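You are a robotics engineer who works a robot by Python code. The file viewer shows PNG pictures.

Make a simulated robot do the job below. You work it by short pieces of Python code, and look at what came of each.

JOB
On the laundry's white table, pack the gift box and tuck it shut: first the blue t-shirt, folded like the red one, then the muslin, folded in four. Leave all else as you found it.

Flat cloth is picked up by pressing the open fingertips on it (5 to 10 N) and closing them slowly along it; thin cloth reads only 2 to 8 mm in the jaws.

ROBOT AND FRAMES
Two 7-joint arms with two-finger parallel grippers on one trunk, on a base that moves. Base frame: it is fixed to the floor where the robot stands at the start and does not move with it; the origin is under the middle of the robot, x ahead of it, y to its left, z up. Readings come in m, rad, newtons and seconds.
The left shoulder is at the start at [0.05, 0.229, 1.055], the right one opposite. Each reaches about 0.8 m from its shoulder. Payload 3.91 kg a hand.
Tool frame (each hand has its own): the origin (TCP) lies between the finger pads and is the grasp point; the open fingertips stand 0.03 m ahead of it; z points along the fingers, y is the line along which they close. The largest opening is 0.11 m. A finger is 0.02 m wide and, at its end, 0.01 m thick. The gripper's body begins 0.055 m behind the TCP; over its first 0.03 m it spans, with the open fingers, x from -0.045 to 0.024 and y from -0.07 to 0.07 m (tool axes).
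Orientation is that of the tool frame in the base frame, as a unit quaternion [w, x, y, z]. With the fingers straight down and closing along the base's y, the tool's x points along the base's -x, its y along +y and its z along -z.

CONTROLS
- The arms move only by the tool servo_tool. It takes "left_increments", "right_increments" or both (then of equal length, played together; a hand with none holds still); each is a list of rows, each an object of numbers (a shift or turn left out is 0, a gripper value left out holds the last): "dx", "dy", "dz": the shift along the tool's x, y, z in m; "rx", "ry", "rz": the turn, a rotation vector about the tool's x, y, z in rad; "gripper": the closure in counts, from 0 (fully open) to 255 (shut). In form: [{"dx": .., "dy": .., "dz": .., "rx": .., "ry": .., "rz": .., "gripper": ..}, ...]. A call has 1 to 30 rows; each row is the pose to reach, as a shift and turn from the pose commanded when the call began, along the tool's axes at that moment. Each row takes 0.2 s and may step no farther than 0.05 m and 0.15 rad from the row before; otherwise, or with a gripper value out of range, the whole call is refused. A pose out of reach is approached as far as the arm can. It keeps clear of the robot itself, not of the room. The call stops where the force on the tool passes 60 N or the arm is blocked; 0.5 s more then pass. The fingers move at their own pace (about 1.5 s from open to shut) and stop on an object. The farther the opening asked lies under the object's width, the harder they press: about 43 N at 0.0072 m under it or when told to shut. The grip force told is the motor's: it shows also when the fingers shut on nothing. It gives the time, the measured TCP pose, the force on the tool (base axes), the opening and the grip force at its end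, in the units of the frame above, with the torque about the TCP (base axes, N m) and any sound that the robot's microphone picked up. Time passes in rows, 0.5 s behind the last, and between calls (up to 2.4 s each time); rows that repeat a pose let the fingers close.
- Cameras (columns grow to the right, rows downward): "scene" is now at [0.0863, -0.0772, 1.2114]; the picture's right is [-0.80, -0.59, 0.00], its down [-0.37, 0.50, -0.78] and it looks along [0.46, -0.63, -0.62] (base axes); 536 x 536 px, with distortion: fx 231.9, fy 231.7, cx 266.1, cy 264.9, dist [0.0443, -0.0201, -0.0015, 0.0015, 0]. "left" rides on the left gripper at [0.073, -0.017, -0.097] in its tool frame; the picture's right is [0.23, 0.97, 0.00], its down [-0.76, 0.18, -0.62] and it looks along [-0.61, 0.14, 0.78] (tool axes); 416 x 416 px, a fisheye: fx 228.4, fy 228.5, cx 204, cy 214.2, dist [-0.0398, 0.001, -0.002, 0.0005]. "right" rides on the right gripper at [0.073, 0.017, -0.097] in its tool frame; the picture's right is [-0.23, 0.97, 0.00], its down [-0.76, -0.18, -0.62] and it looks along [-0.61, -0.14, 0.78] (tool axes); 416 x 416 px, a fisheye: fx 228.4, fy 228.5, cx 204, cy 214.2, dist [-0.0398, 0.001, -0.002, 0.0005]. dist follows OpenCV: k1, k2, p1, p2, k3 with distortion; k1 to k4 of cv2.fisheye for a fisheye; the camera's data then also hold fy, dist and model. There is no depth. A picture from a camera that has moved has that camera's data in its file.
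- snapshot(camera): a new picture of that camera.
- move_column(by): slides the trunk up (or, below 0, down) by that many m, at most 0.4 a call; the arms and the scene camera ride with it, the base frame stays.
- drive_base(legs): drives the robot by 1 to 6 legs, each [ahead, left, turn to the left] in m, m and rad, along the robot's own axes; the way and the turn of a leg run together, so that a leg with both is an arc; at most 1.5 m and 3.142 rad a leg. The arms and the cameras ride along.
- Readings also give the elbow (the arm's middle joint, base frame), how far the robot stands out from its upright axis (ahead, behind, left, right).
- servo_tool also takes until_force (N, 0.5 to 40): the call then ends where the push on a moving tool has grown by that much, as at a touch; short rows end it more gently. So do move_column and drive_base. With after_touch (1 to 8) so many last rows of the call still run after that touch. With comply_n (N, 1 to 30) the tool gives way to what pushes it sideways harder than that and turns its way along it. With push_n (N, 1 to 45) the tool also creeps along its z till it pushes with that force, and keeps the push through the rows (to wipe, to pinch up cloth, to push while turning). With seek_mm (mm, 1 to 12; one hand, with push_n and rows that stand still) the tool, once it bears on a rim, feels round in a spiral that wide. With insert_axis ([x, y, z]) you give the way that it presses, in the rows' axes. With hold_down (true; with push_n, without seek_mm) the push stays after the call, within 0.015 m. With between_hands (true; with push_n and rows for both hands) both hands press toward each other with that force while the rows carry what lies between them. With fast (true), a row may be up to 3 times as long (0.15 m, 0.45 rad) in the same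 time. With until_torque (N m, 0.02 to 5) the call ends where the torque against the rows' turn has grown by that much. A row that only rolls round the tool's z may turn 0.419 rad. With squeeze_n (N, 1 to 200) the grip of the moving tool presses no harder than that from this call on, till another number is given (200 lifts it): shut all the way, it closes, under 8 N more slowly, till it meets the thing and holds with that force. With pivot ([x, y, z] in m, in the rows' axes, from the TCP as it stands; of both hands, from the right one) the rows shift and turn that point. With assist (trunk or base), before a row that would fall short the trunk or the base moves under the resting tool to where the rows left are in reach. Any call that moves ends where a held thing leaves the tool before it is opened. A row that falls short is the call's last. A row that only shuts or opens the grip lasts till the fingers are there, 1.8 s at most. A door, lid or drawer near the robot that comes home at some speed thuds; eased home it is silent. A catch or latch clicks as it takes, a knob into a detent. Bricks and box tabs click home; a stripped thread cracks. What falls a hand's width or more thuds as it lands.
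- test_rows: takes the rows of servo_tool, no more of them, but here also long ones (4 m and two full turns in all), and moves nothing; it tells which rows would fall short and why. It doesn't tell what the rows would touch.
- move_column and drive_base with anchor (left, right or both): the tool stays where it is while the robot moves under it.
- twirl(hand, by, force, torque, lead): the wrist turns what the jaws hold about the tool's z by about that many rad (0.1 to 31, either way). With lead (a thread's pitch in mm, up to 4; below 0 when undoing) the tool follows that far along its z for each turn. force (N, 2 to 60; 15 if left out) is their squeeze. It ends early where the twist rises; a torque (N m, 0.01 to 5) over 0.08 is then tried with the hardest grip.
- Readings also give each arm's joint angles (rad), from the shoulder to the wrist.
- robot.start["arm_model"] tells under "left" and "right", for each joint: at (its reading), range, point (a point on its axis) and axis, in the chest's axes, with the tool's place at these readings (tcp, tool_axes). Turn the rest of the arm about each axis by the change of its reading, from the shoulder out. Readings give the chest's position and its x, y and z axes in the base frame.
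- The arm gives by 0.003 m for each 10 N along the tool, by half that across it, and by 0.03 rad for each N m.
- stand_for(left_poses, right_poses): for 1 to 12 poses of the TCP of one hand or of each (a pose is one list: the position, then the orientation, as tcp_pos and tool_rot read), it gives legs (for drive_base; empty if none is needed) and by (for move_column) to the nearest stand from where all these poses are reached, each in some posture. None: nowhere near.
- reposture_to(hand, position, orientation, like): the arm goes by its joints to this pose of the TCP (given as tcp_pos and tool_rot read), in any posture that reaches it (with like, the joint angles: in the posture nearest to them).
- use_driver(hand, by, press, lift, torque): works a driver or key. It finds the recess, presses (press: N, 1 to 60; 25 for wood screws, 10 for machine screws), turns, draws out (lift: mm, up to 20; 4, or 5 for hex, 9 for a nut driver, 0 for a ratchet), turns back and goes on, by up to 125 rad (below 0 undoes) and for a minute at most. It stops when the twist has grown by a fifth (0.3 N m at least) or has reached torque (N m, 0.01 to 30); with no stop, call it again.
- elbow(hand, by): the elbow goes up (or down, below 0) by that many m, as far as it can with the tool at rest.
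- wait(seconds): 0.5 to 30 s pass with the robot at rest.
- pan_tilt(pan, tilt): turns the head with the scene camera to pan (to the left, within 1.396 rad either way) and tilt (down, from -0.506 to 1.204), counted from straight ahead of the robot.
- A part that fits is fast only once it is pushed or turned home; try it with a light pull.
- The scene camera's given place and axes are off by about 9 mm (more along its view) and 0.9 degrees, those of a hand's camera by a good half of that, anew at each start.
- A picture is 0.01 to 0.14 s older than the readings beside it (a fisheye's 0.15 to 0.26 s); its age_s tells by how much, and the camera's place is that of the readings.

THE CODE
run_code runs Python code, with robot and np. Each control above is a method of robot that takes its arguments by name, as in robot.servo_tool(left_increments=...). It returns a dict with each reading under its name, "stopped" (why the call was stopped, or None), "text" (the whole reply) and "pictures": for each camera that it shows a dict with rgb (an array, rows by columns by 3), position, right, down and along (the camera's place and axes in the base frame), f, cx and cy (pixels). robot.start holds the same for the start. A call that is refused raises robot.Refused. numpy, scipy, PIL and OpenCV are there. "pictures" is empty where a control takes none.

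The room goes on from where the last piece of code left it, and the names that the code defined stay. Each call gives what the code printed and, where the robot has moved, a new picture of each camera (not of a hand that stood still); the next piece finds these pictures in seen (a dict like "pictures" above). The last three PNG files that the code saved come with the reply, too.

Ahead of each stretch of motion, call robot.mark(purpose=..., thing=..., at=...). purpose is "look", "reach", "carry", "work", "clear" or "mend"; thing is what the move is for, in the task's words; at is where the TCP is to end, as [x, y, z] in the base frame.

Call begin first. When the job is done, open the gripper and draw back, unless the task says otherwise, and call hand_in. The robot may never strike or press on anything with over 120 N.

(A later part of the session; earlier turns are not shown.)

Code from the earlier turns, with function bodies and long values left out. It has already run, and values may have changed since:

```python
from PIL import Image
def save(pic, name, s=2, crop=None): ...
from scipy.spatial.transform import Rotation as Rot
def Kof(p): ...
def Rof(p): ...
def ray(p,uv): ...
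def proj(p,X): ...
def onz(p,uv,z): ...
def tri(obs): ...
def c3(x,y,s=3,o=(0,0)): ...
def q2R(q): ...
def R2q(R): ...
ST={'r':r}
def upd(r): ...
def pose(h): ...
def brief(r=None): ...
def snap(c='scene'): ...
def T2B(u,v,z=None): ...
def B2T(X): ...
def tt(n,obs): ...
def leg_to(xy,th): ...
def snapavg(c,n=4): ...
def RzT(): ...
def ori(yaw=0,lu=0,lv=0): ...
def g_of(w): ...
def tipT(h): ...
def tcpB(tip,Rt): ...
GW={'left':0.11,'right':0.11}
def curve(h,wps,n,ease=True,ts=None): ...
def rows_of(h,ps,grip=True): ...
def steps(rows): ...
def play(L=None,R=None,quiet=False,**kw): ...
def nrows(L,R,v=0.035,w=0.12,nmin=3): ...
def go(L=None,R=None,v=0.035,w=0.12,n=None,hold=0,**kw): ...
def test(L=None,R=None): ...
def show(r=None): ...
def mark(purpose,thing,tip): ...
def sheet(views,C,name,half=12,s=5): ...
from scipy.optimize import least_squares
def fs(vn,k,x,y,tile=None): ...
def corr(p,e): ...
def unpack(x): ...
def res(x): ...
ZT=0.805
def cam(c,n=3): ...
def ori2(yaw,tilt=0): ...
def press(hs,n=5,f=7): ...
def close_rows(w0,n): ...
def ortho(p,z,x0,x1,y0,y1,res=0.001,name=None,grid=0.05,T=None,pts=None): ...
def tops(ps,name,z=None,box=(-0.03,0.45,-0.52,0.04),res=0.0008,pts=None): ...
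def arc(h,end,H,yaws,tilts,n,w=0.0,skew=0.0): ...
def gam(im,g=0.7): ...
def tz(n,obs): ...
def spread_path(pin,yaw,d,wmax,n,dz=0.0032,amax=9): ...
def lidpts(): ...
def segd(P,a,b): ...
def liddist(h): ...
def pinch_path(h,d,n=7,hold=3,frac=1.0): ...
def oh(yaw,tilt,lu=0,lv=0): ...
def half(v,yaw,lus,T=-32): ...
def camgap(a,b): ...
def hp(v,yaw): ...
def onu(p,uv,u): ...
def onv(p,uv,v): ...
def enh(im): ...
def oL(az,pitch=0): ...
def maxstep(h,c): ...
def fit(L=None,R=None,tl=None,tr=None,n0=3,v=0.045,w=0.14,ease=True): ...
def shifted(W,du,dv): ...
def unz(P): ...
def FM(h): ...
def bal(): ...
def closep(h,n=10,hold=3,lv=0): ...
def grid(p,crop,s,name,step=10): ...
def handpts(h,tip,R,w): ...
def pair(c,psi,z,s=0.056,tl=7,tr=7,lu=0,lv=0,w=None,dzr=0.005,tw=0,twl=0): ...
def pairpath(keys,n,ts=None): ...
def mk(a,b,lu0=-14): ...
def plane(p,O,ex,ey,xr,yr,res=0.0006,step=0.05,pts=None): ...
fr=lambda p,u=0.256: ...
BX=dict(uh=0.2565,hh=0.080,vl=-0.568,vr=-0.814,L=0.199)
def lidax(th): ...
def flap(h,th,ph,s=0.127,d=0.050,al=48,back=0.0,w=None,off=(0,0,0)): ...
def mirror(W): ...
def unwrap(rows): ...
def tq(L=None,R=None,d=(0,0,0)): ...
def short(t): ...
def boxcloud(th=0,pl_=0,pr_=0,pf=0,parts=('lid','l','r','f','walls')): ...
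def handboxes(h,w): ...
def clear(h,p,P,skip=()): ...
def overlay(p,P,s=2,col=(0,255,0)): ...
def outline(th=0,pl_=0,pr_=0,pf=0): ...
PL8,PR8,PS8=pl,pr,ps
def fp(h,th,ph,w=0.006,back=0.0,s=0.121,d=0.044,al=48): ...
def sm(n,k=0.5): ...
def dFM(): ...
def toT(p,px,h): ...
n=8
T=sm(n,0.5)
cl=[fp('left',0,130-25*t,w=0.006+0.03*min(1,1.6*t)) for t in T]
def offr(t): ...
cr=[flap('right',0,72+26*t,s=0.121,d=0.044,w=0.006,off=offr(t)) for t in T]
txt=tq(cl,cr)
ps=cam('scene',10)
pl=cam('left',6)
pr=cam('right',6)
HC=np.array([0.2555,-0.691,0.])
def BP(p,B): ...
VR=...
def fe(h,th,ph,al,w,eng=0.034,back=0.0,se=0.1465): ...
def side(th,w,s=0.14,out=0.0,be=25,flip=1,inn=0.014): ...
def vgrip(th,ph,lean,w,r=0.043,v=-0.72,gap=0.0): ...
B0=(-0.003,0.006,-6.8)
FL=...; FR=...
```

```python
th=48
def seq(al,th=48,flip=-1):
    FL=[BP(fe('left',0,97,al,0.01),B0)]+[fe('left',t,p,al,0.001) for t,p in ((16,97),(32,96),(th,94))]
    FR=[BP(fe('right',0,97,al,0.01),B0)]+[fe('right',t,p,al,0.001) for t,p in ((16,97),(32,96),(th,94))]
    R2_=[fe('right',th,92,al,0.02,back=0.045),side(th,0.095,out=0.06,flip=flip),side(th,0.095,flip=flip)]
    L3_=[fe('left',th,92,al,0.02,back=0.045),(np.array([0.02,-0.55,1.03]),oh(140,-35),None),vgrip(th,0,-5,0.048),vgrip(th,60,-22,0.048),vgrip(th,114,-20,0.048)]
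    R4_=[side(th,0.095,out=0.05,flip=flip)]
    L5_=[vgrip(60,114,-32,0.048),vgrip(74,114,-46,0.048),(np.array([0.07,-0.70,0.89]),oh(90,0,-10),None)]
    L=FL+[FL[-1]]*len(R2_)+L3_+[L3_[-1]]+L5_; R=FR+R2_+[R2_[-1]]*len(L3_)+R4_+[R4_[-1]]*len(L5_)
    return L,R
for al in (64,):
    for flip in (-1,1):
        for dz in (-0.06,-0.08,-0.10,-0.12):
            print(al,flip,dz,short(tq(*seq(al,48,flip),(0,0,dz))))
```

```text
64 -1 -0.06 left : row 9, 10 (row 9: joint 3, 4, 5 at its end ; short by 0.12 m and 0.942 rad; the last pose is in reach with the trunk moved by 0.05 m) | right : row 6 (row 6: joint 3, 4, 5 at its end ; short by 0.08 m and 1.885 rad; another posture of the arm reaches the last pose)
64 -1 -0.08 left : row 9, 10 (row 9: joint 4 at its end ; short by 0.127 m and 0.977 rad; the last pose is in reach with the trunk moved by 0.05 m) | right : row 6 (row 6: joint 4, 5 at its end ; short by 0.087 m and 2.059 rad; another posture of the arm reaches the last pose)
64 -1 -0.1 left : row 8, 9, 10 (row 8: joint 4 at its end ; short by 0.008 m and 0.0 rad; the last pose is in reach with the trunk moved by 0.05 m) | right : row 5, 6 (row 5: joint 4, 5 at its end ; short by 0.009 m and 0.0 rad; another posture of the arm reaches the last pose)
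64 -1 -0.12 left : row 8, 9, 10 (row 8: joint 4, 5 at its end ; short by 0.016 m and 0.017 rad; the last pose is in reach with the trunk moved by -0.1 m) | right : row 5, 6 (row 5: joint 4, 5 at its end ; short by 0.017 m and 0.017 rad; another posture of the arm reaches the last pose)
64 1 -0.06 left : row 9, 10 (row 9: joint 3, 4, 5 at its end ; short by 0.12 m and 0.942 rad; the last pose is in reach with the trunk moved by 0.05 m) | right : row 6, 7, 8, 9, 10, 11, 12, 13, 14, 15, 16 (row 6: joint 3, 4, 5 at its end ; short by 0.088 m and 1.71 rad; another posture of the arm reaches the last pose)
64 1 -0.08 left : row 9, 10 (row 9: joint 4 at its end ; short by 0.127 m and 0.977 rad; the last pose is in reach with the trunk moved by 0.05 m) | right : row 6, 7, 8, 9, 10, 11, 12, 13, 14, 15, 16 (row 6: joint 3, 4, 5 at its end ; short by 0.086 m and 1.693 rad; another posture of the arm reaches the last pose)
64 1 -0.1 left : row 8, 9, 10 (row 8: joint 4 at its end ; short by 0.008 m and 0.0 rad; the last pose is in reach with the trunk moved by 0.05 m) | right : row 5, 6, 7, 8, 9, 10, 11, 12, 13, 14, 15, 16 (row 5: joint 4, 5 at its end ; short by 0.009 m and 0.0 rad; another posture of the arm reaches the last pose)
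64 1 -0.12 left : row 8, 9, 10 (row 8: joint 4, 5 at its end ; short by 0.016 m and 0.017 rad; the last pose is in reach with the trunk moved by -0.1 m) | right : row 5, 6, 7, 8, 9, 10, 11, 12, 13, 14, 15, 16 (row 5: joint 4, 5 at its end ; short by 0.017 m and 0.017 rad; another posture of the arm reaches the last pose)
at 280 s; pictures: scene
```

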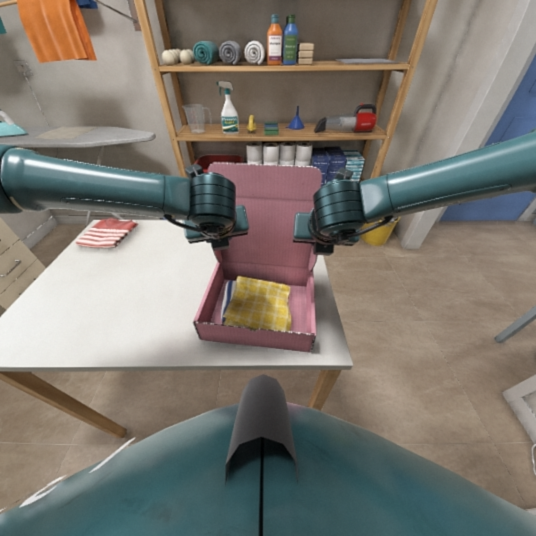

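```python
for du in (-0.08,-0.12):
    for flip in (-1,1):
        for dz in (-0.04,-0.08,-0.12):
            print(du,flip,dz,short(tq(*seq(64,48,flip),(du,0,dz))))
```

```text
-0.08 -1 -0.04 left : row 4, 5, 6, 7, 8, 9 (row 4: joint 3, 5 at its end ; short by 0.008 m and 0.052 rad; another posture of the arm reaches the last pose) | right : row 4, 5, 6 (row 4: joint 3, 5 at its end ; short by 0.009 m and 0.052 rad; another posture of the arm reaches the last pose)
-0.08 -1 -0.08 every row is in reach
-0.08 -1 -0.12 every row is in reach
-0.08 1 -0.04 left : row 4, 5, 6, 7, 8, 9 (row 4: joint 3, 5 at its end ; short by 0.008 m and 0.052 rad; another posture of the arm reaches the last pose) | right : row 4, 5, 6, 7, 8, 9, 10, 11, 12, 13, 14, 15, 16 (row 4: joint 3, 5 at its end ; short by 0.009 m and 0.052 rad; another posture of the arm reaches the last pose)
-0.08 1 -0.08 right : row 6, 7, 8, 9, 10, 11, 12, 13, 14, 15, 16 (row 6: joint 3, 5 at its end ; short by 0.088 m and 1.728 rad; another posture of the arm reaches the last pose)
-0.08 1 -0.12 right : row 6, 7, 8, 9, 10, 11, 12, 13, 14, 15, 16 (row 6: joint 3, 5 at its end ; short by 0.085 m and 1.658 rad; another posture of the arm reaches the last pose)
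-0.12 -1 -0.04 left : row 4, 5, 6, 7, 8, 9 (row 4: joint 3, 5 at its end ; short by 0.008 m and 0.052 rad; another posture of the arm reaches the last pose) | right : row 4, 5, 6 (row 4: joint 3, 5 at its end ; short by 0.009 m and 0.052 rad; another posture of the arm reaches the last pose)
-0.12 -1 -0.08 every row is in reach
-0.12 -1 -0.12 every row is in reach
-0.12 1 -0.04 left : row 4, 5, 6, 7, 8, 9, 15 (row 4: joint 3, 5 at its end ; short by 0.008 m and 0.052 rad; another posture of the arm reaches the last pose) | right : row 4, 5, 6, 7, 8, 9, 10, 11, 12, 13, 14, 15, 16 (row 4: joint 3, 5 at its end ; short by 0.009 m and 0.052 rad; another posture of the arm reaches the last pose)
-0.12 1 -0.08 right : row 6, 7, 8, 9, 10, 11, 12, 13, 14, 15, 16 (row 6: joint 3, 5 at its end ; short by 0.089 m and 1.728 rad; another posture of the arm reaches the last pose)
-0.12 1 -0.12 right : row 6, 7, 8, 9, 10, 11, 12, 13, 14, 15, 16 (row 6: joint 3, 5 at its end ; short by 0.085 m and 1.676 rad; another posture of the arm reaches the last pose)
at 280 s; pictures: scene
```

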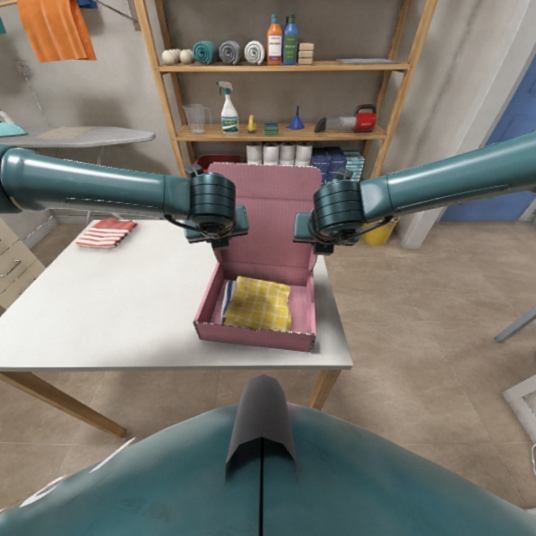

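```python
def vgr(h,th,ph,lean,w,r=0.043,v=-0.70,gap=0.0):
    p=vgrip(th,ph,lean,w,r,v,gap); return p if h=='left' else (p[0],oh(-90,0,lean),w)
res=[]
for th in (46,48,50):
    Pf=np.vstack([boxcloud(th,92,92,pf,parts=('f',)) for pf in range(0,121,8)]); Pw=boxcloud(th,parts=('walls',))
    for al in (40,44,48,52):
        for se in (0.13,0.14,0.15):
            for eng in (0.022,0.028):
                p=fe('left',th,91,al,0.002,eng=eng,se=se); a=clear('left',p,Pf); b=clear('left',p,Pw)
                res.append((min(a[0],b[0]),th,al,se,eng,a,b))
for r_ in sorted(res,reverse=True)[:10]: print(r_)
def seqA(al,se,eng,th):
    FL=[BP(fe('left',0,97,al,0.01,eng,se=se),B0)]+[fe('left',t,p,al,0.001,eng,se=se) for t,p in ((16,97),(32,96),(th,92))]
    FR=[BP(fe('right',0,97,48,0.01),B0)]+[fe('right',t,p,48,0.001) for t,p in ((16,97),(32,96),(th,94))]
    R2_=[fe('right',th,92,48,0.02,back=0.045),(np.array([0.02,-0.83,1.03]),oh(-140,-40),None),vgr('right',th,0,-5,0.048),vgr('right',th,60,-22,0.048),vgr('right',th,114,-20,0.048)]
    L3_=[fe('left',th,92,al,0.02,eng,back=0.04,se=se),(np.array([0.07,-0.51,0.95]),oh(170,-65),None)]
    R4_=[vgr('right',60,114,-32,0.048),vgr('right',74,114,-46,0.048),(np.array([0.07,-0.70,0.89]),oh(-90,0,-10),None)]
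    return FL+[FL[-1]]*len(R2_)+L3_+[L3_[-1]]*len(R4_),FR+R2_+[R2_[-1]]*len(L3_)+R4_
for du in (-0.08,-0.11):
    for dz in (-0.16,-0.19,-0.22):
        print(du,dz,short(tq(*seqA(48,0.14,0.026,48),(du,0,dz))))
a=np.linspace(0,2*np.pi,60); C=np.c_[-0.44+0.3*np.cos(a),-0.69+0.3*np.sin(a),0*a]
Image.fromarray(np.hstack([overlay(p,C,col=(255,0,0)) for p in (PL8,PR8)])).save('h.png')
```

```text
(0.0085, 50, 48, 0.14, 0.022, (0.0085, 'f+'), (0.0087, 'body'))
(0.0085, 48, 48, 0.14, 0.022, (0.0085, 'f+'), (0.0086, 'body'))
(0.0085, 46, 48, 0.14, 0.022, (0.0085, 'f+'), (0.0117, 'body'))
(0.0071, 46, 48, 0.14, 0.028, (0.0071, 'cam'), (0.0077, 'body'))
(0.0069, 50, 52, 0.14, 0.022, (0.0069, 'cam'), (0.0115, 'body'))
(0.0069, 48, 52, 0.14, 0.022, (0.0069, 'cam'), (0.0127, 'body'))
(0.0069, 46, 52, 0.14, 0.022, (0.0069, 'cam'), (0.017, 'body'))
(0.0065, 46, 44, 0.14, 0.022, (0.0095, 'f+'), (0.0065, 'body'))
(0.0055, 48, 44, 0.14, 0.022, (0.0095, 'f+'), (0.0055, 'body'))
(0.0051, 50, 44, 0.14, 0.022, (0.0095, 'f+'), (0.0051, 'body'))
-0.08 -0.16 left : row 4, 5, 6, 7, 8, 9, 10, 11 (row 4: joint 3, 5 at its end ; short by 0.011 m and 0.07 rad; another posture of the arm reaches the last pose) | right : row 4, 5, 6 (row 4: joint 3, 5 at its end ; short by 0.008 m and 0.052 rad; another posture of the arm reaches the last pose)
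-0.08 -0.19 left : row 4, 5, 6, 7, 8, 9 (row 4: joint 3, 5 at its end ; short by 0.004 m and 0.035 rad; another posture of the arm reaches the last pose)
-0.08 -0.22 every row is in reach
-0.11 -0.16 left : row 4, 5, 6, 7, 8, 9, 10, 11 (row 4: joint 3, 5 at its end ; short by 0.014 m and 0.087 rad; another posture of the arm reaches the last pose) | right : row 4, 5, 6 (row 4: joint 3, 5 at its end ; short by 0.011 m and 0.07 rad; another posture of the arm reaches the last pose)
-0.11 -0.19 left : row 4, 5, 6, 7, 8, 9, 10, 11 (row 4: joint 3, 5 at its end ; short by 0.007 m and 0.052 rad; another posture of the arm reaches the last pose) | right : row 4, 5 (row 4: joint 3, 5 at its end ; short by 0.003 m and 0.017 rad; another posture of the arm reaches the last pose)
-0.11 -0.22 every row is in reach
at 280 s; pictures: scene, h.png
```

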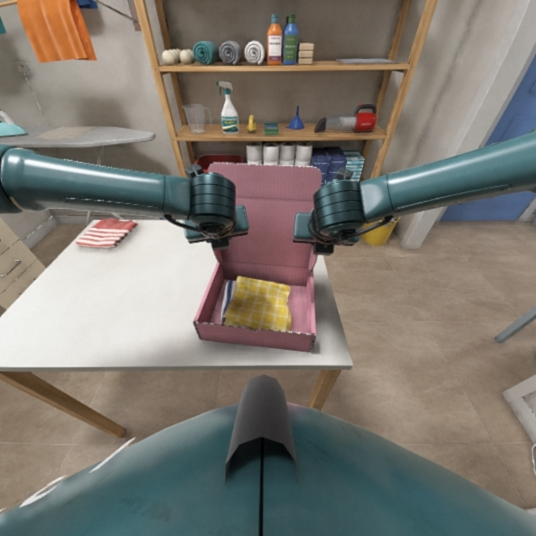

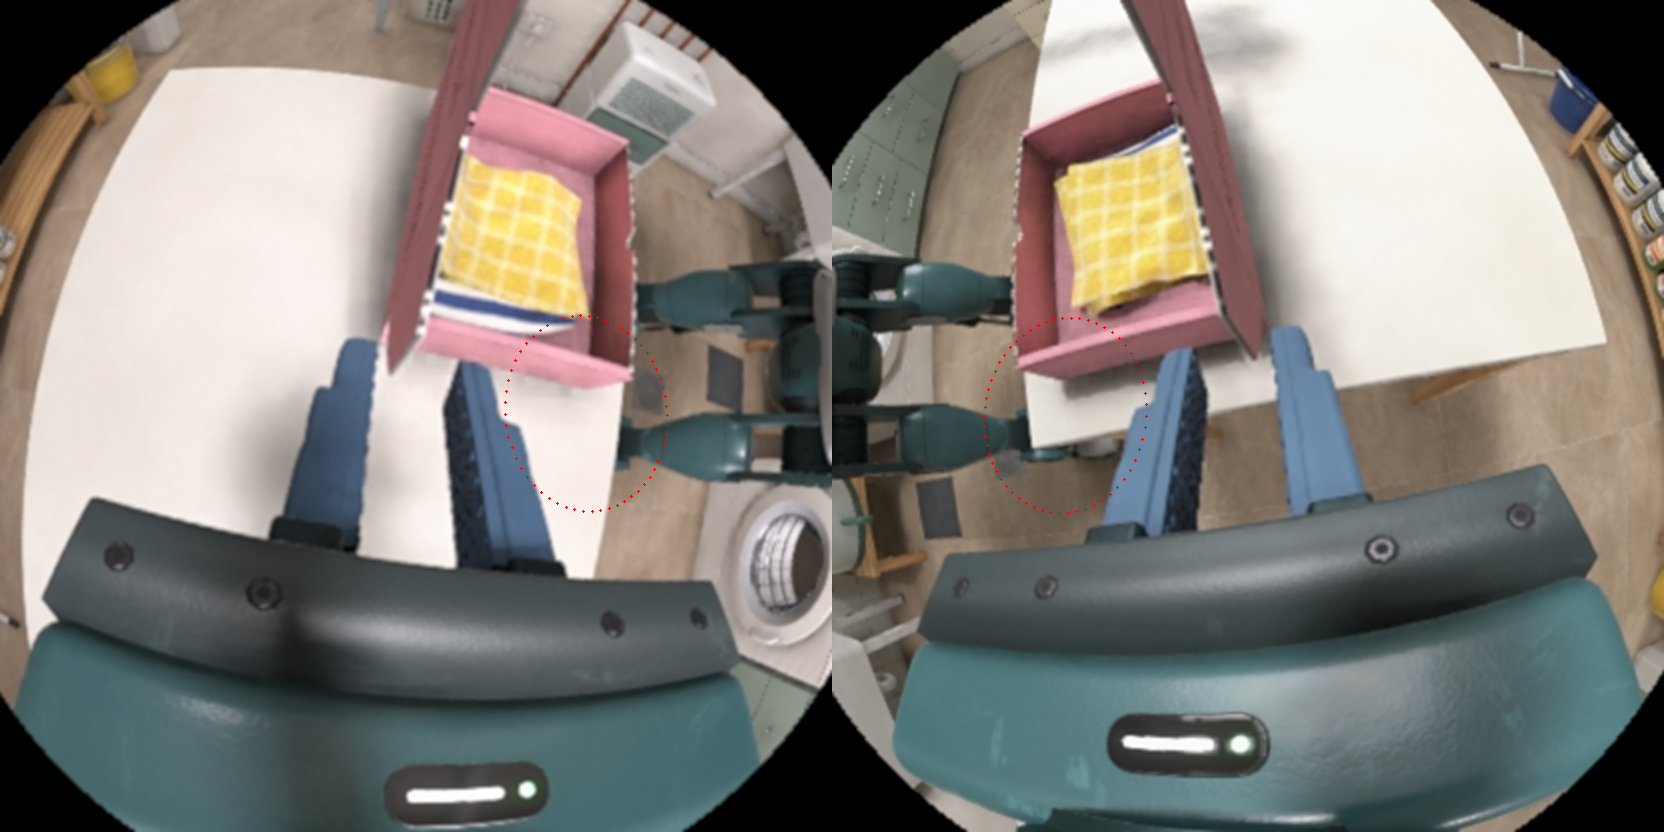

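```python
mark('work','gift box',tipT('left')[0])
t0=[tipT(h)[0] for h in ('left','right')]
r=upd(robot.drive_base(legs=[[-0.09,0,0]],anchor='both')); print(r['stopped'])
if not r['stopped']:
    r=upd(robot.move_column(by=-0.225,anchor='both')); print(r['stopped'])
show(); print([ (tipT(h)[0]-t).round(4) for h,t in zip(('left','right'),t0)])
x,y,hh=ST['r']['robot x, y, heading']; print(B2T(np.array([x,y,0])),hh)
pl=cam('left',6); pr=cam('right',6); ps=cam('scene',8)
O=BP(outline(0,96,85),B0)
Image.fromarray(np.hstack([overlay(p,O) for p in (pl,pr)])).save('h.png')
Image.fromarray(overlay(ps,O,4)[200:1150,600:1550]).save('s.png')
```

```text
None
None
t 285.7 stopped None chest z 0.9623
  left tip [ 0.2154 -0.5792  1.0067] z [ 0.64  0.17 -0.75] F(T) [-0.1  0.1  0.1] w 0.0363 gf 0.0 elb [-0.11 -0.39  1.1 ] q [ 2.06  0.3  -1.65  1.24 -1.83  1.5   1.18]
  right tip [ 0.2064 -0.8071  1.0065] z [ 0.66 -0.08 -0.75] F(T) [-0.3  0.1 -0.4] w 0.0059 gf 2.3 elb [-0.13 -1.02  1.13] q [ 2.19  0.38 -1.84  1.35 -1.65  1.32  1.11]
[array([0.0015, 0.0002, 0.0008]), array([ 0.0019, -0.0002,  0.0002])]
[-0.4244 -0.6897  0.    ] -0.368
at 286 s; pictures: scene, h.png, s.png
```

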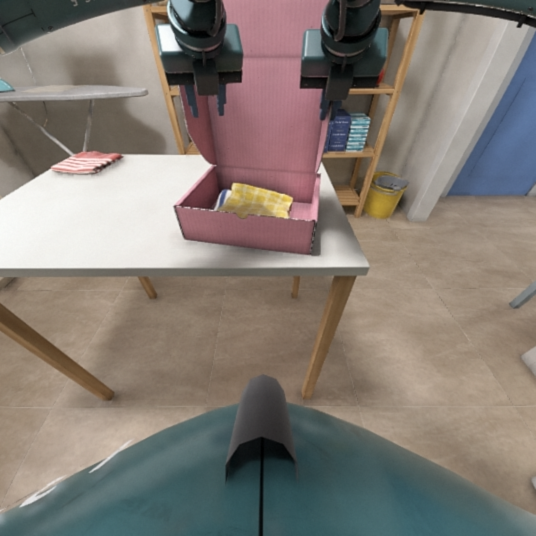

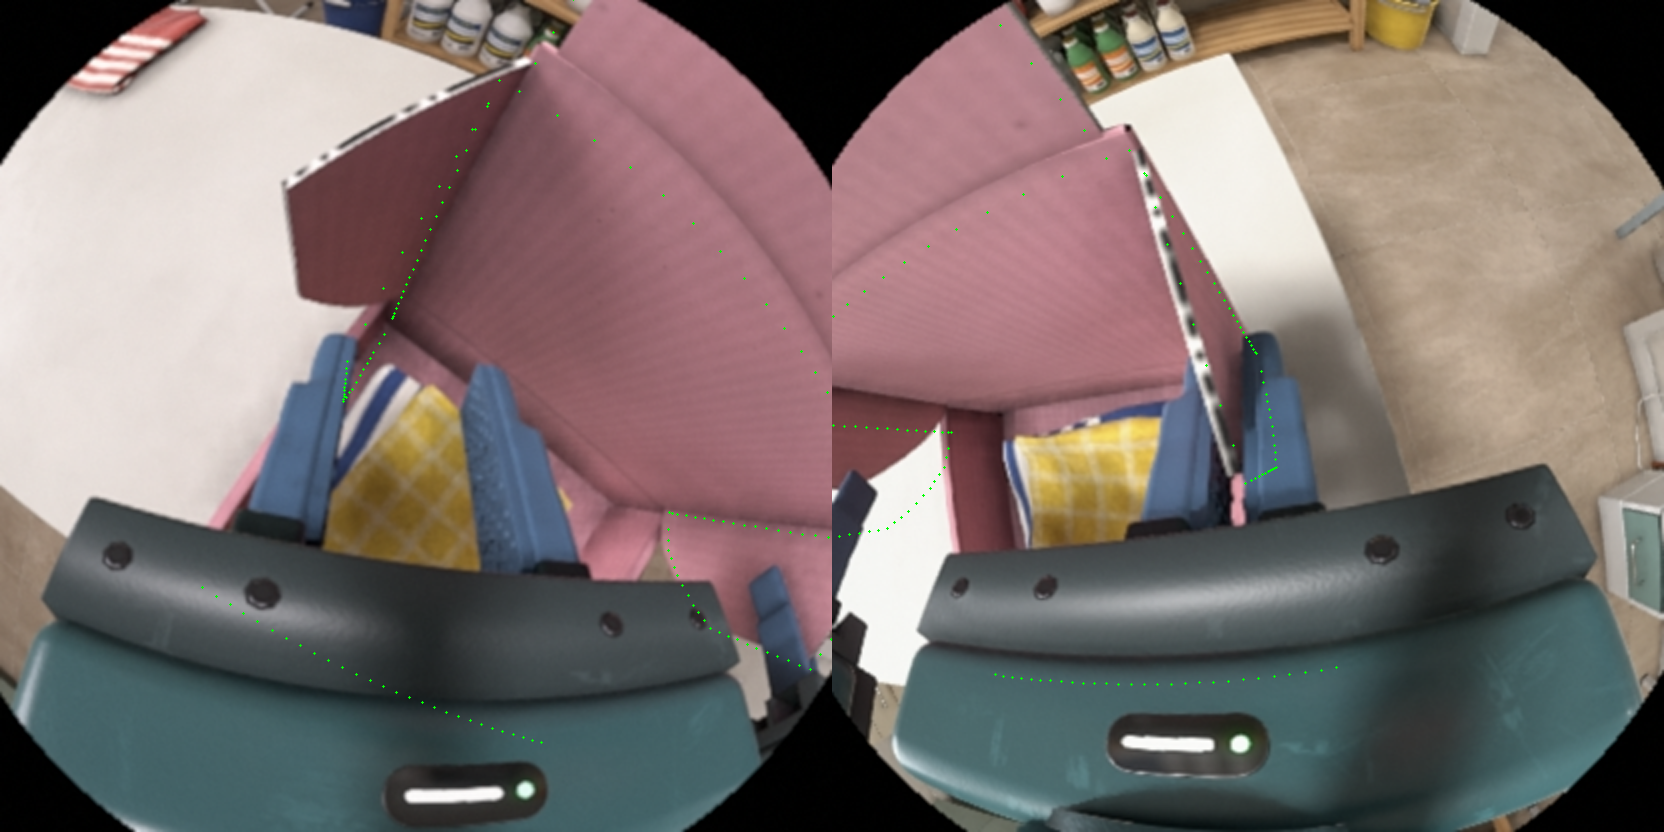

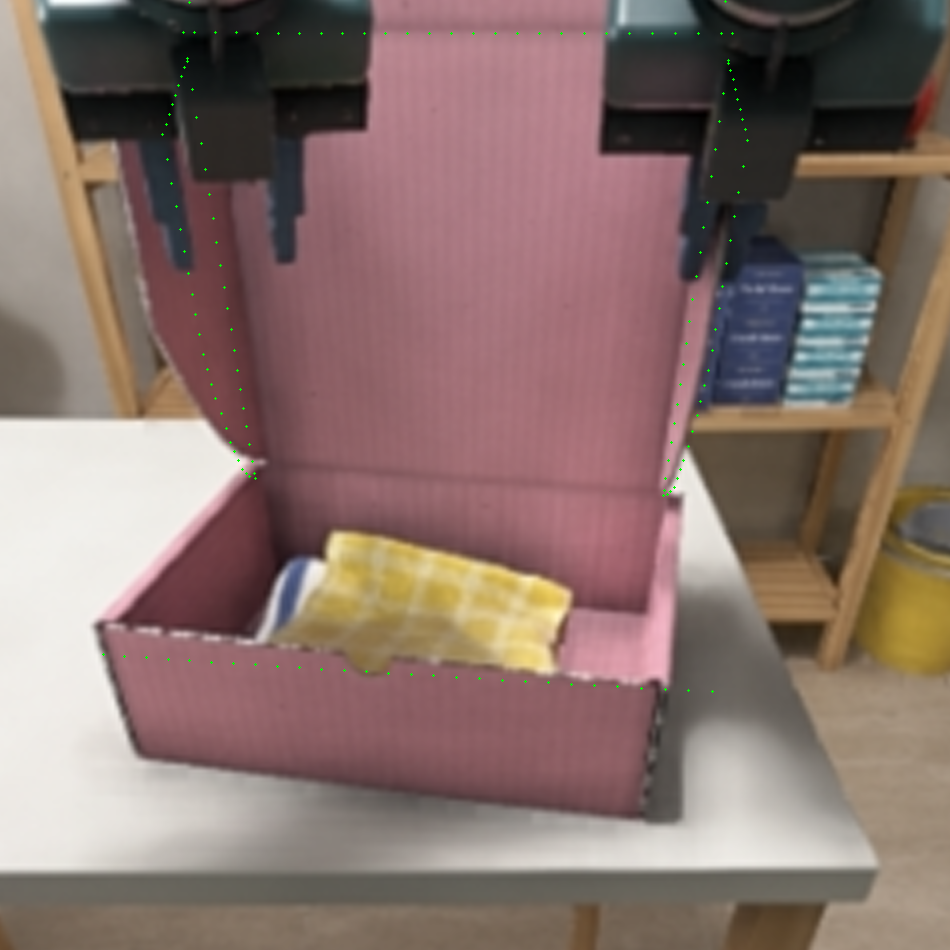

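```python
def bpt(name,q):
    du,dv,yaw,th,pl_,pr_,pf=q; es,en=lidax(th); H=lambda v:np.array([BX['uh'],v,ZT+BX['hh']])
    k=name[0]
    if k in 'LR':
        sg,ph,v=(1,pl_,BX['vl']) if k=='L' else (-1,pr_,BX['vr'])
        ed=np.cos(np.radians(ph))*np.array([0,sg,0])+np.sin(np.radians(ph))*en
        X=H(v)+name[1]*es+name[2]*ed
    elif k=='F':
        ef=np.cos(np.radians(pf))*es+np.sin(np.radians(pf))*en; X=H(name[1])+0.199*es+name[2]*ef
    else: X=np.array([name[1],name[2],ZT+name[3]])
    return BP(X[None],(du,dv,yaw))[0]
def fitbox(obs,q0,free=(0,1,2,3,4,5),sig=0.003):
    cams=[]; [cams.append(o[0]) for o in obs if not any(o[0] is c for c in cams)]
    def un(x):
        q=np.array(q0,float); q[list(free)]=x[:len(free)]; return q,x[len(free):].reshape(-1,3)
    def f(x):
        q,off=un(x); r=[]
        for p,nm,px in obs:
            i=[c is p for c in cams].index(True); r+=list(proj(p,T2B(*(bpt(nm,q)+off[i])))[0]-np.array(px))
        return np.r_[r,off.ravel()/sig]
    s=least_squares(f,np.r_[np.array(q0,float)[list(free)],np.zeros(3*len(cams))],x_scale=np.r_[np.array([.001,.001,1,1,1,1,1])[list(free)],np.full(3*len(cams),.001)])
    q,off=un(s.x); print('q',q.round(4),'\noff',off.round(4),'\nres',s.fun[:2*len(obs)].round(1)); return q,off
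FLc=('B',0.0535,-0.556,0.079); FRc=('B',0.0535,-0.826,0.079); FLb=('B',0.0535,-0.556,0); FRb=('B',0.0535,-0.826,0)
obs=[(pl,('L',0.199,0),(272,22)),(pl,('L',0.17,0.067),(143.5,91.5)),(pl,('L',0.086,0.067),(148.7,147)),(pl,('R',0.001,0),(332,255.5)),
     (pr,('R',0.199,0),(147,63)),(pr,('R',0.17,0.067),(200.3,236)),(pr,('L',0.001,0),(55.3,209.5)),
     (ps,FLc,(174.5,206)),(ps,FRc,(316,220.4)),(ps,FLb,(184,238.3)),(ps,FRb,(311.8,253.3)),(ps,('L',0.001,0),(215,165.3)),(ps,('R',0.001,0),(316.5,172.6))]
q,off=fitbox(obs,[0,0.01,-12,0,63,80,0])
O=BP(outline(*q[3:]),q[:3])
Image.fromarray(np.hstack([overlay(p,O+o) for p,o in zip((pl,pr),off)])).save('h.png')
Image.fromarray(overlay(ps,O+off[2],4)[200:1150,600:1550]).save('s.png')
```

```text
q [  0.0045   0.0051 -10.6937  -2.3786  66.1982  82.6421   0.    ] 
off [[-0.0009 -0.0002  0.0004]
 [-0.0035 -0.0001  0.0033]
 [ 0.0045  0.0002  0.0008]] 
res [-2.   1.  -0.1 -2.1  1.8  1.9  2.5  1.5 -0.4  0.1  0.   0.2  1.6 -1.6
 -0.8  0.   1.8 -0.4  0.2  1.1 -0.1  0.9  0.2 -0.2 -1.5 -0.6]
at 286 s; pictures: h.png, s.png
```

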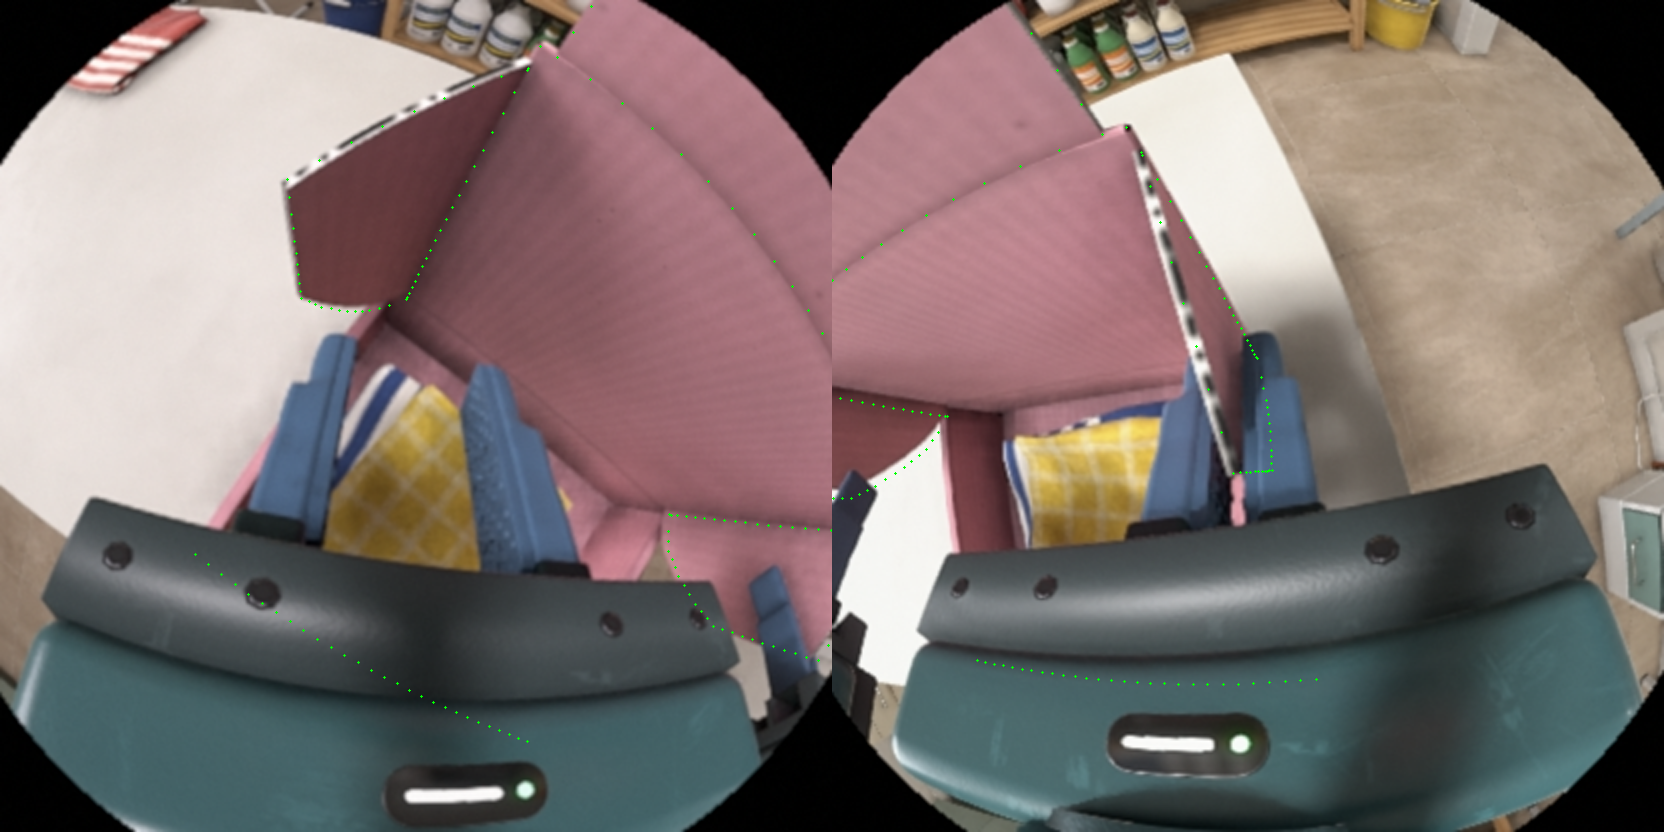

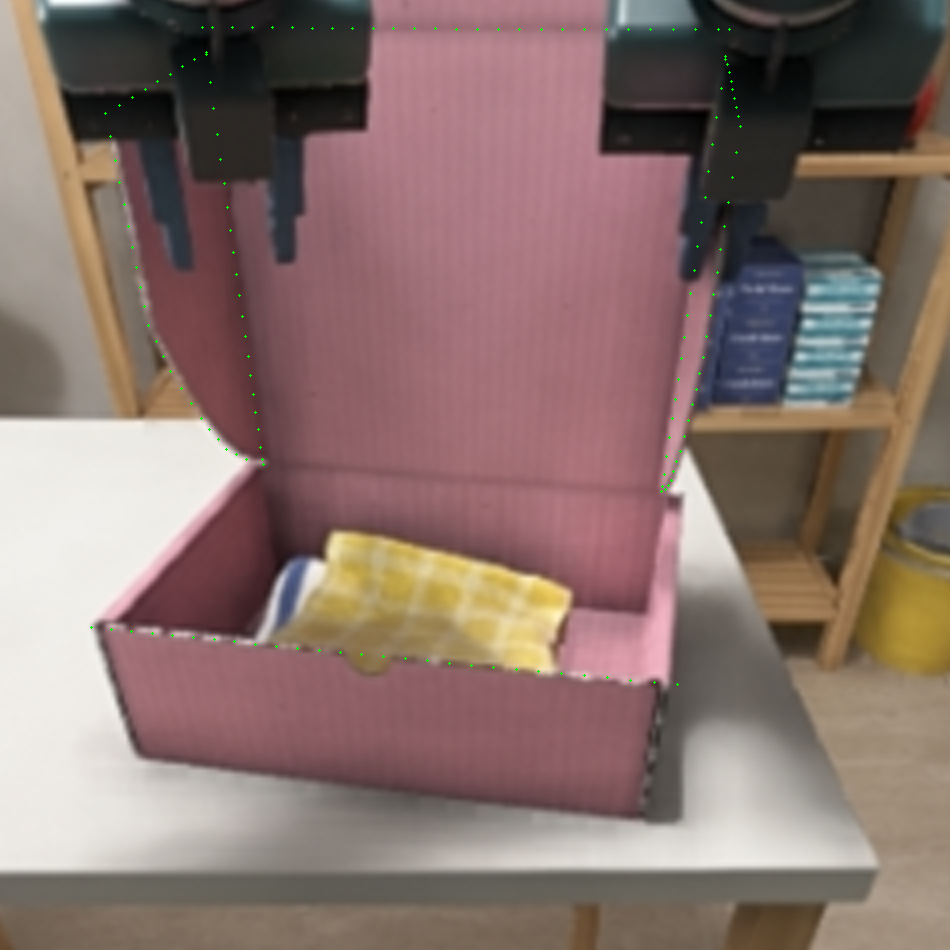

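```python
def relflap(h,q,o):
    t,R=tipT(h); ph=q[4] if h=='left' else q[5]; k=h[0].upper()
    O=bpt((k,0,0),q)+o; es=bpt((k,1,0),q)+o-O; ed=bpt((k,0,1),q)+o-O; n=np.cross(es,ed)
    z=-R[:,2]; return dict(s=round((t-O)@es,4),d=round((t-O)@ed,4),n=round((t-O)@n,4),al=round(np.degrees(np.arctan2(z@es,z@ed)),1),out=round(np.degrees(np.arctan2(z@n,z@ed)),1))
print(relflap('right',q,off[1]))
def PO(p,B,o): p=BP(p,B); return (p[0]+o,p[1],p[2])
oL_,oR_=off[0].copy(),off[1].copy()
G=lambda ph,w,back=0.0: PO(fe('left',q[3],ph,48,w,0.024,back,0.14),q[:3],oL_)
L=[G(85,0.022,0.052),G(68,0.016,0.038),G(q[4],0.016,0.015),G(q[4],0.016)]
cl,_=fit(L,None,v=0.016,w=0.11)
P=BP(boxcloud(*q[3:]),q[:3])+oL_
print([clear('left',p,P)[0] for p in cl]); txt=tq(cl); print(txt)
```

```text
{'s': np.float64(0.117), 'd': np.float64(0.032), 'n': np.float64(0.0013), 'al': np.float64(46.1), 'out': np.float64(-4.0)}
rows 17
[0.0259, 0.0247, 0.0234, 0.0219, 0.0203, 0.0187, 0.0174, 0.0159, 0.0151, 0.0145, 0.0127, 0.0103, 0.0073, 0.0067, 0.0074, 0.0078, 0.008]
every row is in reach
at 286 s; pictures: scene
```

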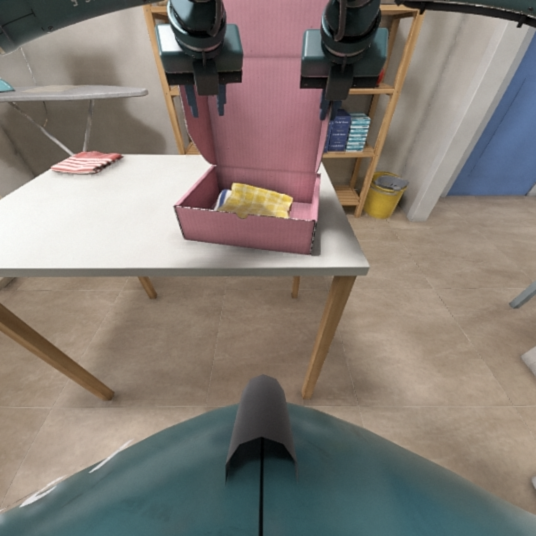

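```python
Pw=boxcloud(48,parts=('walls',))
for s,d,al in ((0.117,0.032,46),(0.125,0.042,50)):
    print(clear('right',flap('right',48,93,s,d,al,w=0.002),Pw))
cl,_=fit(L,None,v=0.02,w=0.13)
mark('mend','gift box',cl[-1][0])
play(cl)
pl=cam('left',6)
Image.fromarray(overlay(pl,O+oL_,4)[0:1100,400:1300]).save('h.png')
```

```text
(0.0065, 'body')
(0.0121, 'body')
rows 14
t 288.9 stopped None chest z 0.9624
  left tip [ 0.2454 -0.5372  1.0083] z [ 0.52 -0.37 -0.77] F(T) [0.1 0.4 0. ] w 0.0163 gf 0.0 elb [-0.11 -0.33  1.05] q [ 1.89  0.51 -1.4   1.04 -1.46  1.3  -0.03]
  right tip [ 0.2065 -0.8071  1.0061] z [ 0.66 -0.08 -0.75] F(T) [-0.3 -0.  -0.3] w 0.0059 gf 1.6 elb [-0.13 -1.02  1.13] q [ 2.19  0.38 -1.84  1.35 -1.65  1.32  1.11]
  >> left joints allow a turn about the tool's z of: [2.967, -2.967]
at 289 s; pictures: scene, left, h.png
```

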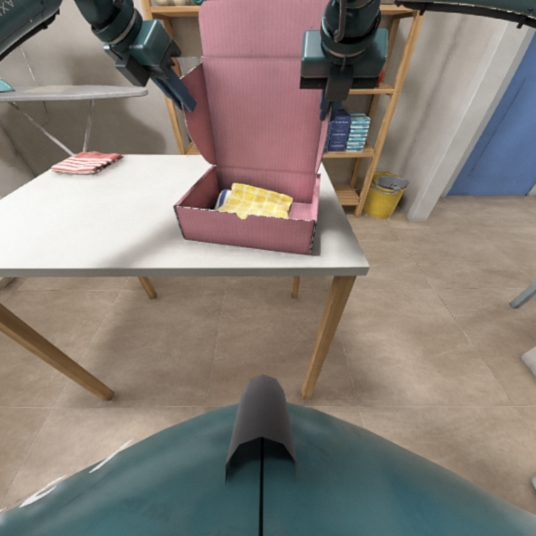

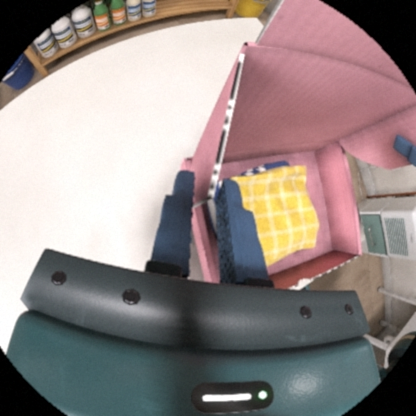

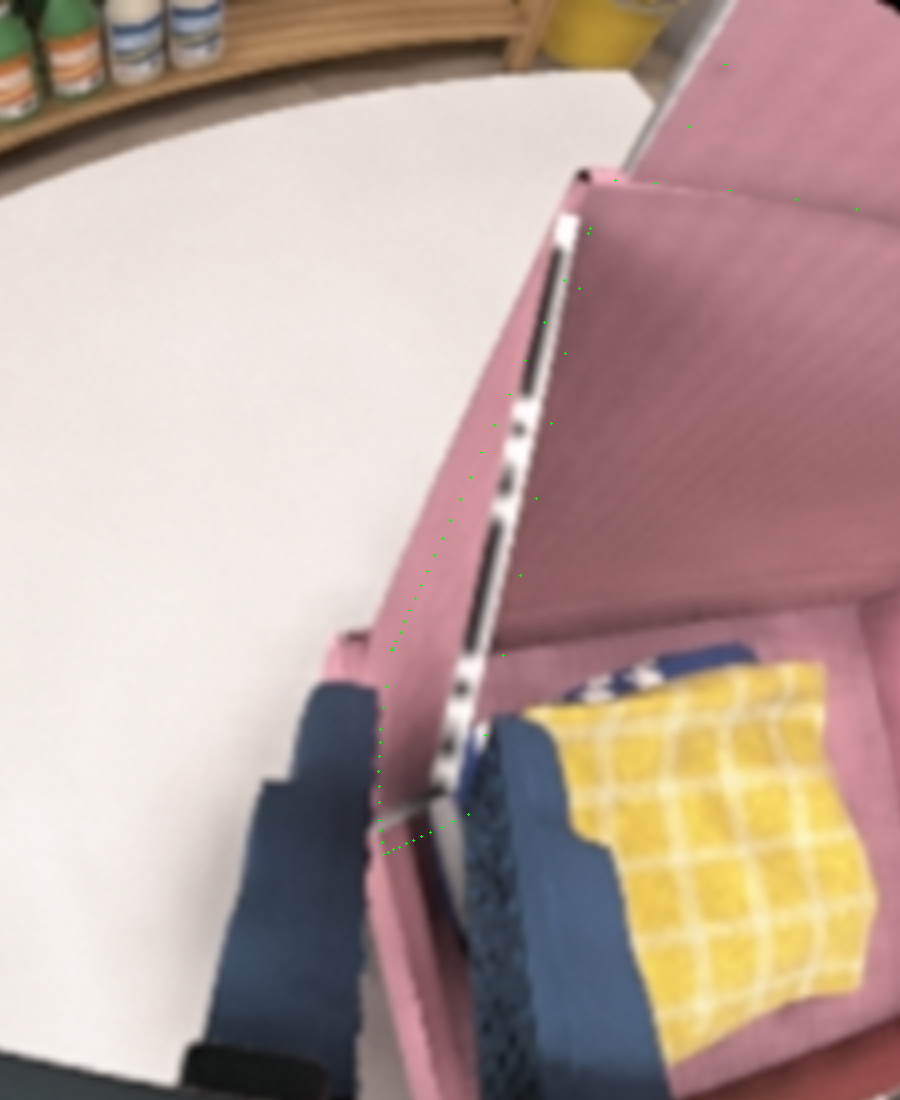

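```python
obs2=[(pl,('L',0.199,0),(245.3,43.5)),(pl,('L',0.17,0.067),(210.3,198.3)),(pl,('L',0.086,0.067),(192.5,207))]+obs[4:]
q,off=fitbox(obs2,q,sig=0.004); oL_,oR_=off[0].copy(),off[1].copy()
print(relflap('left',q,oL_),relflap('right',q,oR_))
def gw(h,w):
    GW[h]=w; return round(g_of(w),1)
GL=lambda th,ph,B,w=0.0009,back=0.0: PO(fe('left',th,ph,48,w,0.024,back,0.14),B,oL_)
GR=lambda th,ph,B,w=0.0009,back=0.0: PO(flap('right',th,ph,0.122,0.043,50,back,w),B,oR_)
p=GL(q[3],q[4],q[:3],0.016)
cl=[p]+[GL(q[3],q[4],q[:3])]*4
mark('reach','gift box',p[0])
play(cl)
print(ST['r']['left_width'],ST['r']['left_gripper_force'])
```

```text
q [  0.0074   0.0054 -10.4729  -1.8276  66.4094  83.0013   0.    ] 
off [[ 0.002   0.0002 -0.0025]
 [-0.0053 -0.0007  0.0035]
 [ 0.0033  0.0005  0.    ]] 
res [ 0.   0.   0.2 -0.9 -0.3  1.8 -0.4  0.   0.1  0.3  1.5 -2.  -0.5  0.1
  1.7 -0.6  0.4  1.1 -0.2  0.5  0.1 -0.1 -1.9 -0.6]
{'s': np.float64(0.1243), 'd': np.float64(0.0535), 'n': np.float64(0.0025), 'al': np.float64(48.6), 'out': np.float64(-0.5)} {'s': np.float64(0.1166), 'd': np.float64(0.0324), 'n': np.float64(0.0012), 'al': np.float64(46.5), 'out': np.float64(-3.8)}
t 290.1 stopped None chest z 0.9624
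  left tip [ 0.2486 -0.5364  1.0059] z [ 0.53 -0.37 -0.76] F(T) [0.5 0.2 0. ] w 0.0021 gf 43.6 elb [-0.11 -0.32  1.05] q [ 1.88  0.52 -1.4   1.04 -1.47  1.28 -0.02]
  right tip [ 0.2065 -0.8071  1.0061] z [ 0.66 -0.08 -0.75] F(T) [-0.6 -0.2  0.1] w 0.0059 gf 1.9 elb [-0.13 -1.02  1.13] q [ 2.19  0.38 -1.84  1.35 -1.65  1.32  1.11]
  >> left joints allow a turn about the tool's z of: [2.967, -2.967]
0.0021 43.6
at 290 s; pictures: scene, left
```

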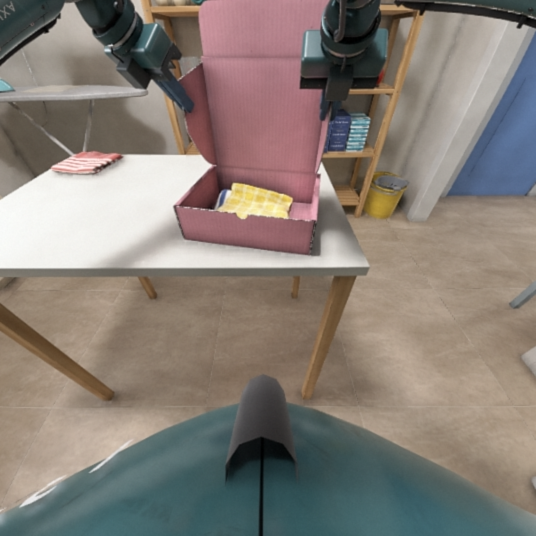

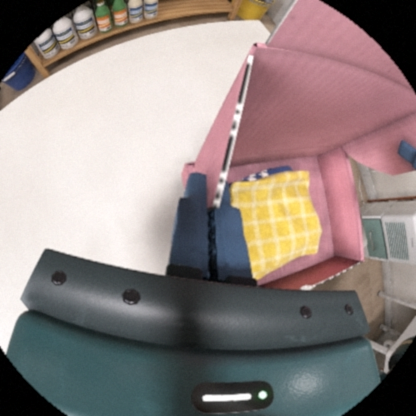

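```python
print(ST['r']['text'][-700:])
tl,Rl=tipT('left')
cr=curve('right',[GR(q[3],88,q[:3],0.011)],3,ease=False)
tr,Rr=tipT('right')
cr=[(tr,Rr,0.011)]+[(p[0],p[1],0.011) for p in cr]+[GR(q[3],88,q[:3],0.0018)]*3
cl=[GL(q[3],q[4],q[:3])]*len(cr)
mark('reach','gift box',cr[-1][0])
play(cl,cr,squeeze_n=10)
n=8; T=sm(n,0.5); Bq=np.array(q[:3]); BN=np.array([0.002,0,0])
cl=[GL(q[3]+(4-q[3])*t,q[4]+(99-q[4])*t,Bq+(BN-Bq)*t) for t in T]
cr=[GR(q[3]+(4-q[3])*t,88+11*t,Bq+(BN-Bq)*t,0.0018) for t in T]
txt=tq(cl,cr); print(txt,maxstep('left',cl))
r=ST['r']
if 'every row' in txt and r['right_width']<0.0045:
    Z={h:FM(h) for h in ('left','right')}
    mark('work','gift box',cl[-1][0])
    play(cl,cr); dFM()
pl=cam('left',6); pr=cam('right',6); ps=cam('scene',8)
O=BP(outline(4,99,99),BN)
Image.fromarray(np.hstack([overlay(p,O+o) for p,o in zip((pl,pr),off)])).save('h.png')
Image.fromarray(overlay(ps,O+off[2],4)[200:1150,600:1550]).save('s.png')
```

```text
9]
right_tcp_pos: [0.4927, -0.6489, 1.0285]
right_tool_rot: [0.085, 0.905, -0.233, 0.346]
right_force: [-0.6, 0.0, 0.1]
right_mean force: [-0.48, 0.11, 0.11]
right_moment: [0.1, -0.04, 0.09]
right_width: 0.0059
right_gripper_force: 1.9
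right_joint angles: [2.187, 0.382, -1.841, 1.354, -1.651, 1.316, 1.108]
right_elbow: [0.1199, -0.7312, 1.128]
left joints allow a turn about the tool's z of: [2.967, -2.967]
trunk travel left (down, up): [-0.18, 0.323]
robot x, y, heading: [-0.0361, -0.3219, -0.368]
stands out: [0.69, 0.3, 0.43, 0.4]
chest position: [-0.0365, -0.3206, 0.9624]
chest axes: [[0.9328, -0.3603, -0.0001], [0.3603, 0.9328, 0.0], [0.0001, -0.0001, 1.0]]
head pan, tilt: [-0.002, 0.749]
t 292.2 stopped None chest z 0.9624
  left tip [ 0.249  -0.537   1.0068] z [ 0.53 -0.37 -0.76] F(T) [0.9 0.1 0.1] w 0.0027 gf 11.0 elb [-0.11 -0.33  1.05] q [ 1.88  0.51 -1.4   1.03 -1.46  1.28 -0.02]
  right tip [ 0.1962 -0.8012  1.0114] z [ 0.61 -0.09 -0.78] F(T) [-0.5  0.2  0.2] w 0.0025 gf 23.2 elb [-0.13 -1.01  1.13] q [ 2.2   0.35 -1.82  1.31 -1.59  1.38  1.08]
  >> left joints allow a turn about the tool's z of: [2.967, -2.967]
  >> right joints allow a turn about the tool's z of: [1.92, -4.014]
every row is in reach (np.float64(0.012367442512335292), 0.11996283713125473)
t 294.4 stopped None chest z 0.96
  left tip [ 0.2007 -0.5756  1.0016] z [ 0.71  0.11 -0.7 ] F(T) [ 0.4 -0.   0.6] w 0.0025 gf 9.9 elb [-0.12 -0.35  1.09] q [ 2.05  0.42 -1.64  1.45 -1.89  1.44  1.2 ]
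  right tip [ 0.2015 -0.8083  1.0076] z [ 0.68 -0.1  -0.73] F(T) [-0.2  0.   0. ] w 0.0025 gf 22.5 elb [-0.13 -1.02  1.13] q [ 2.2   0.39 -1.85  1.39 -1.68  1.32  1.16]
  >> left joints allow a turn about the tool's z of: [4.189, -2.269]
  >> right joints allow a turn about the tool's z of: [1.745, -4.189]
left dF [-0.5 -0.2  0.5] dM [-0.06  -0.012 -0.08 ] w 0.0025
right dF [ 0.3 -0.2 -0.2] dM [-0.057  0.064  0.02 ] w 0.0025
at 294 s; pictures: scene, right, left, h.png, s.png
```

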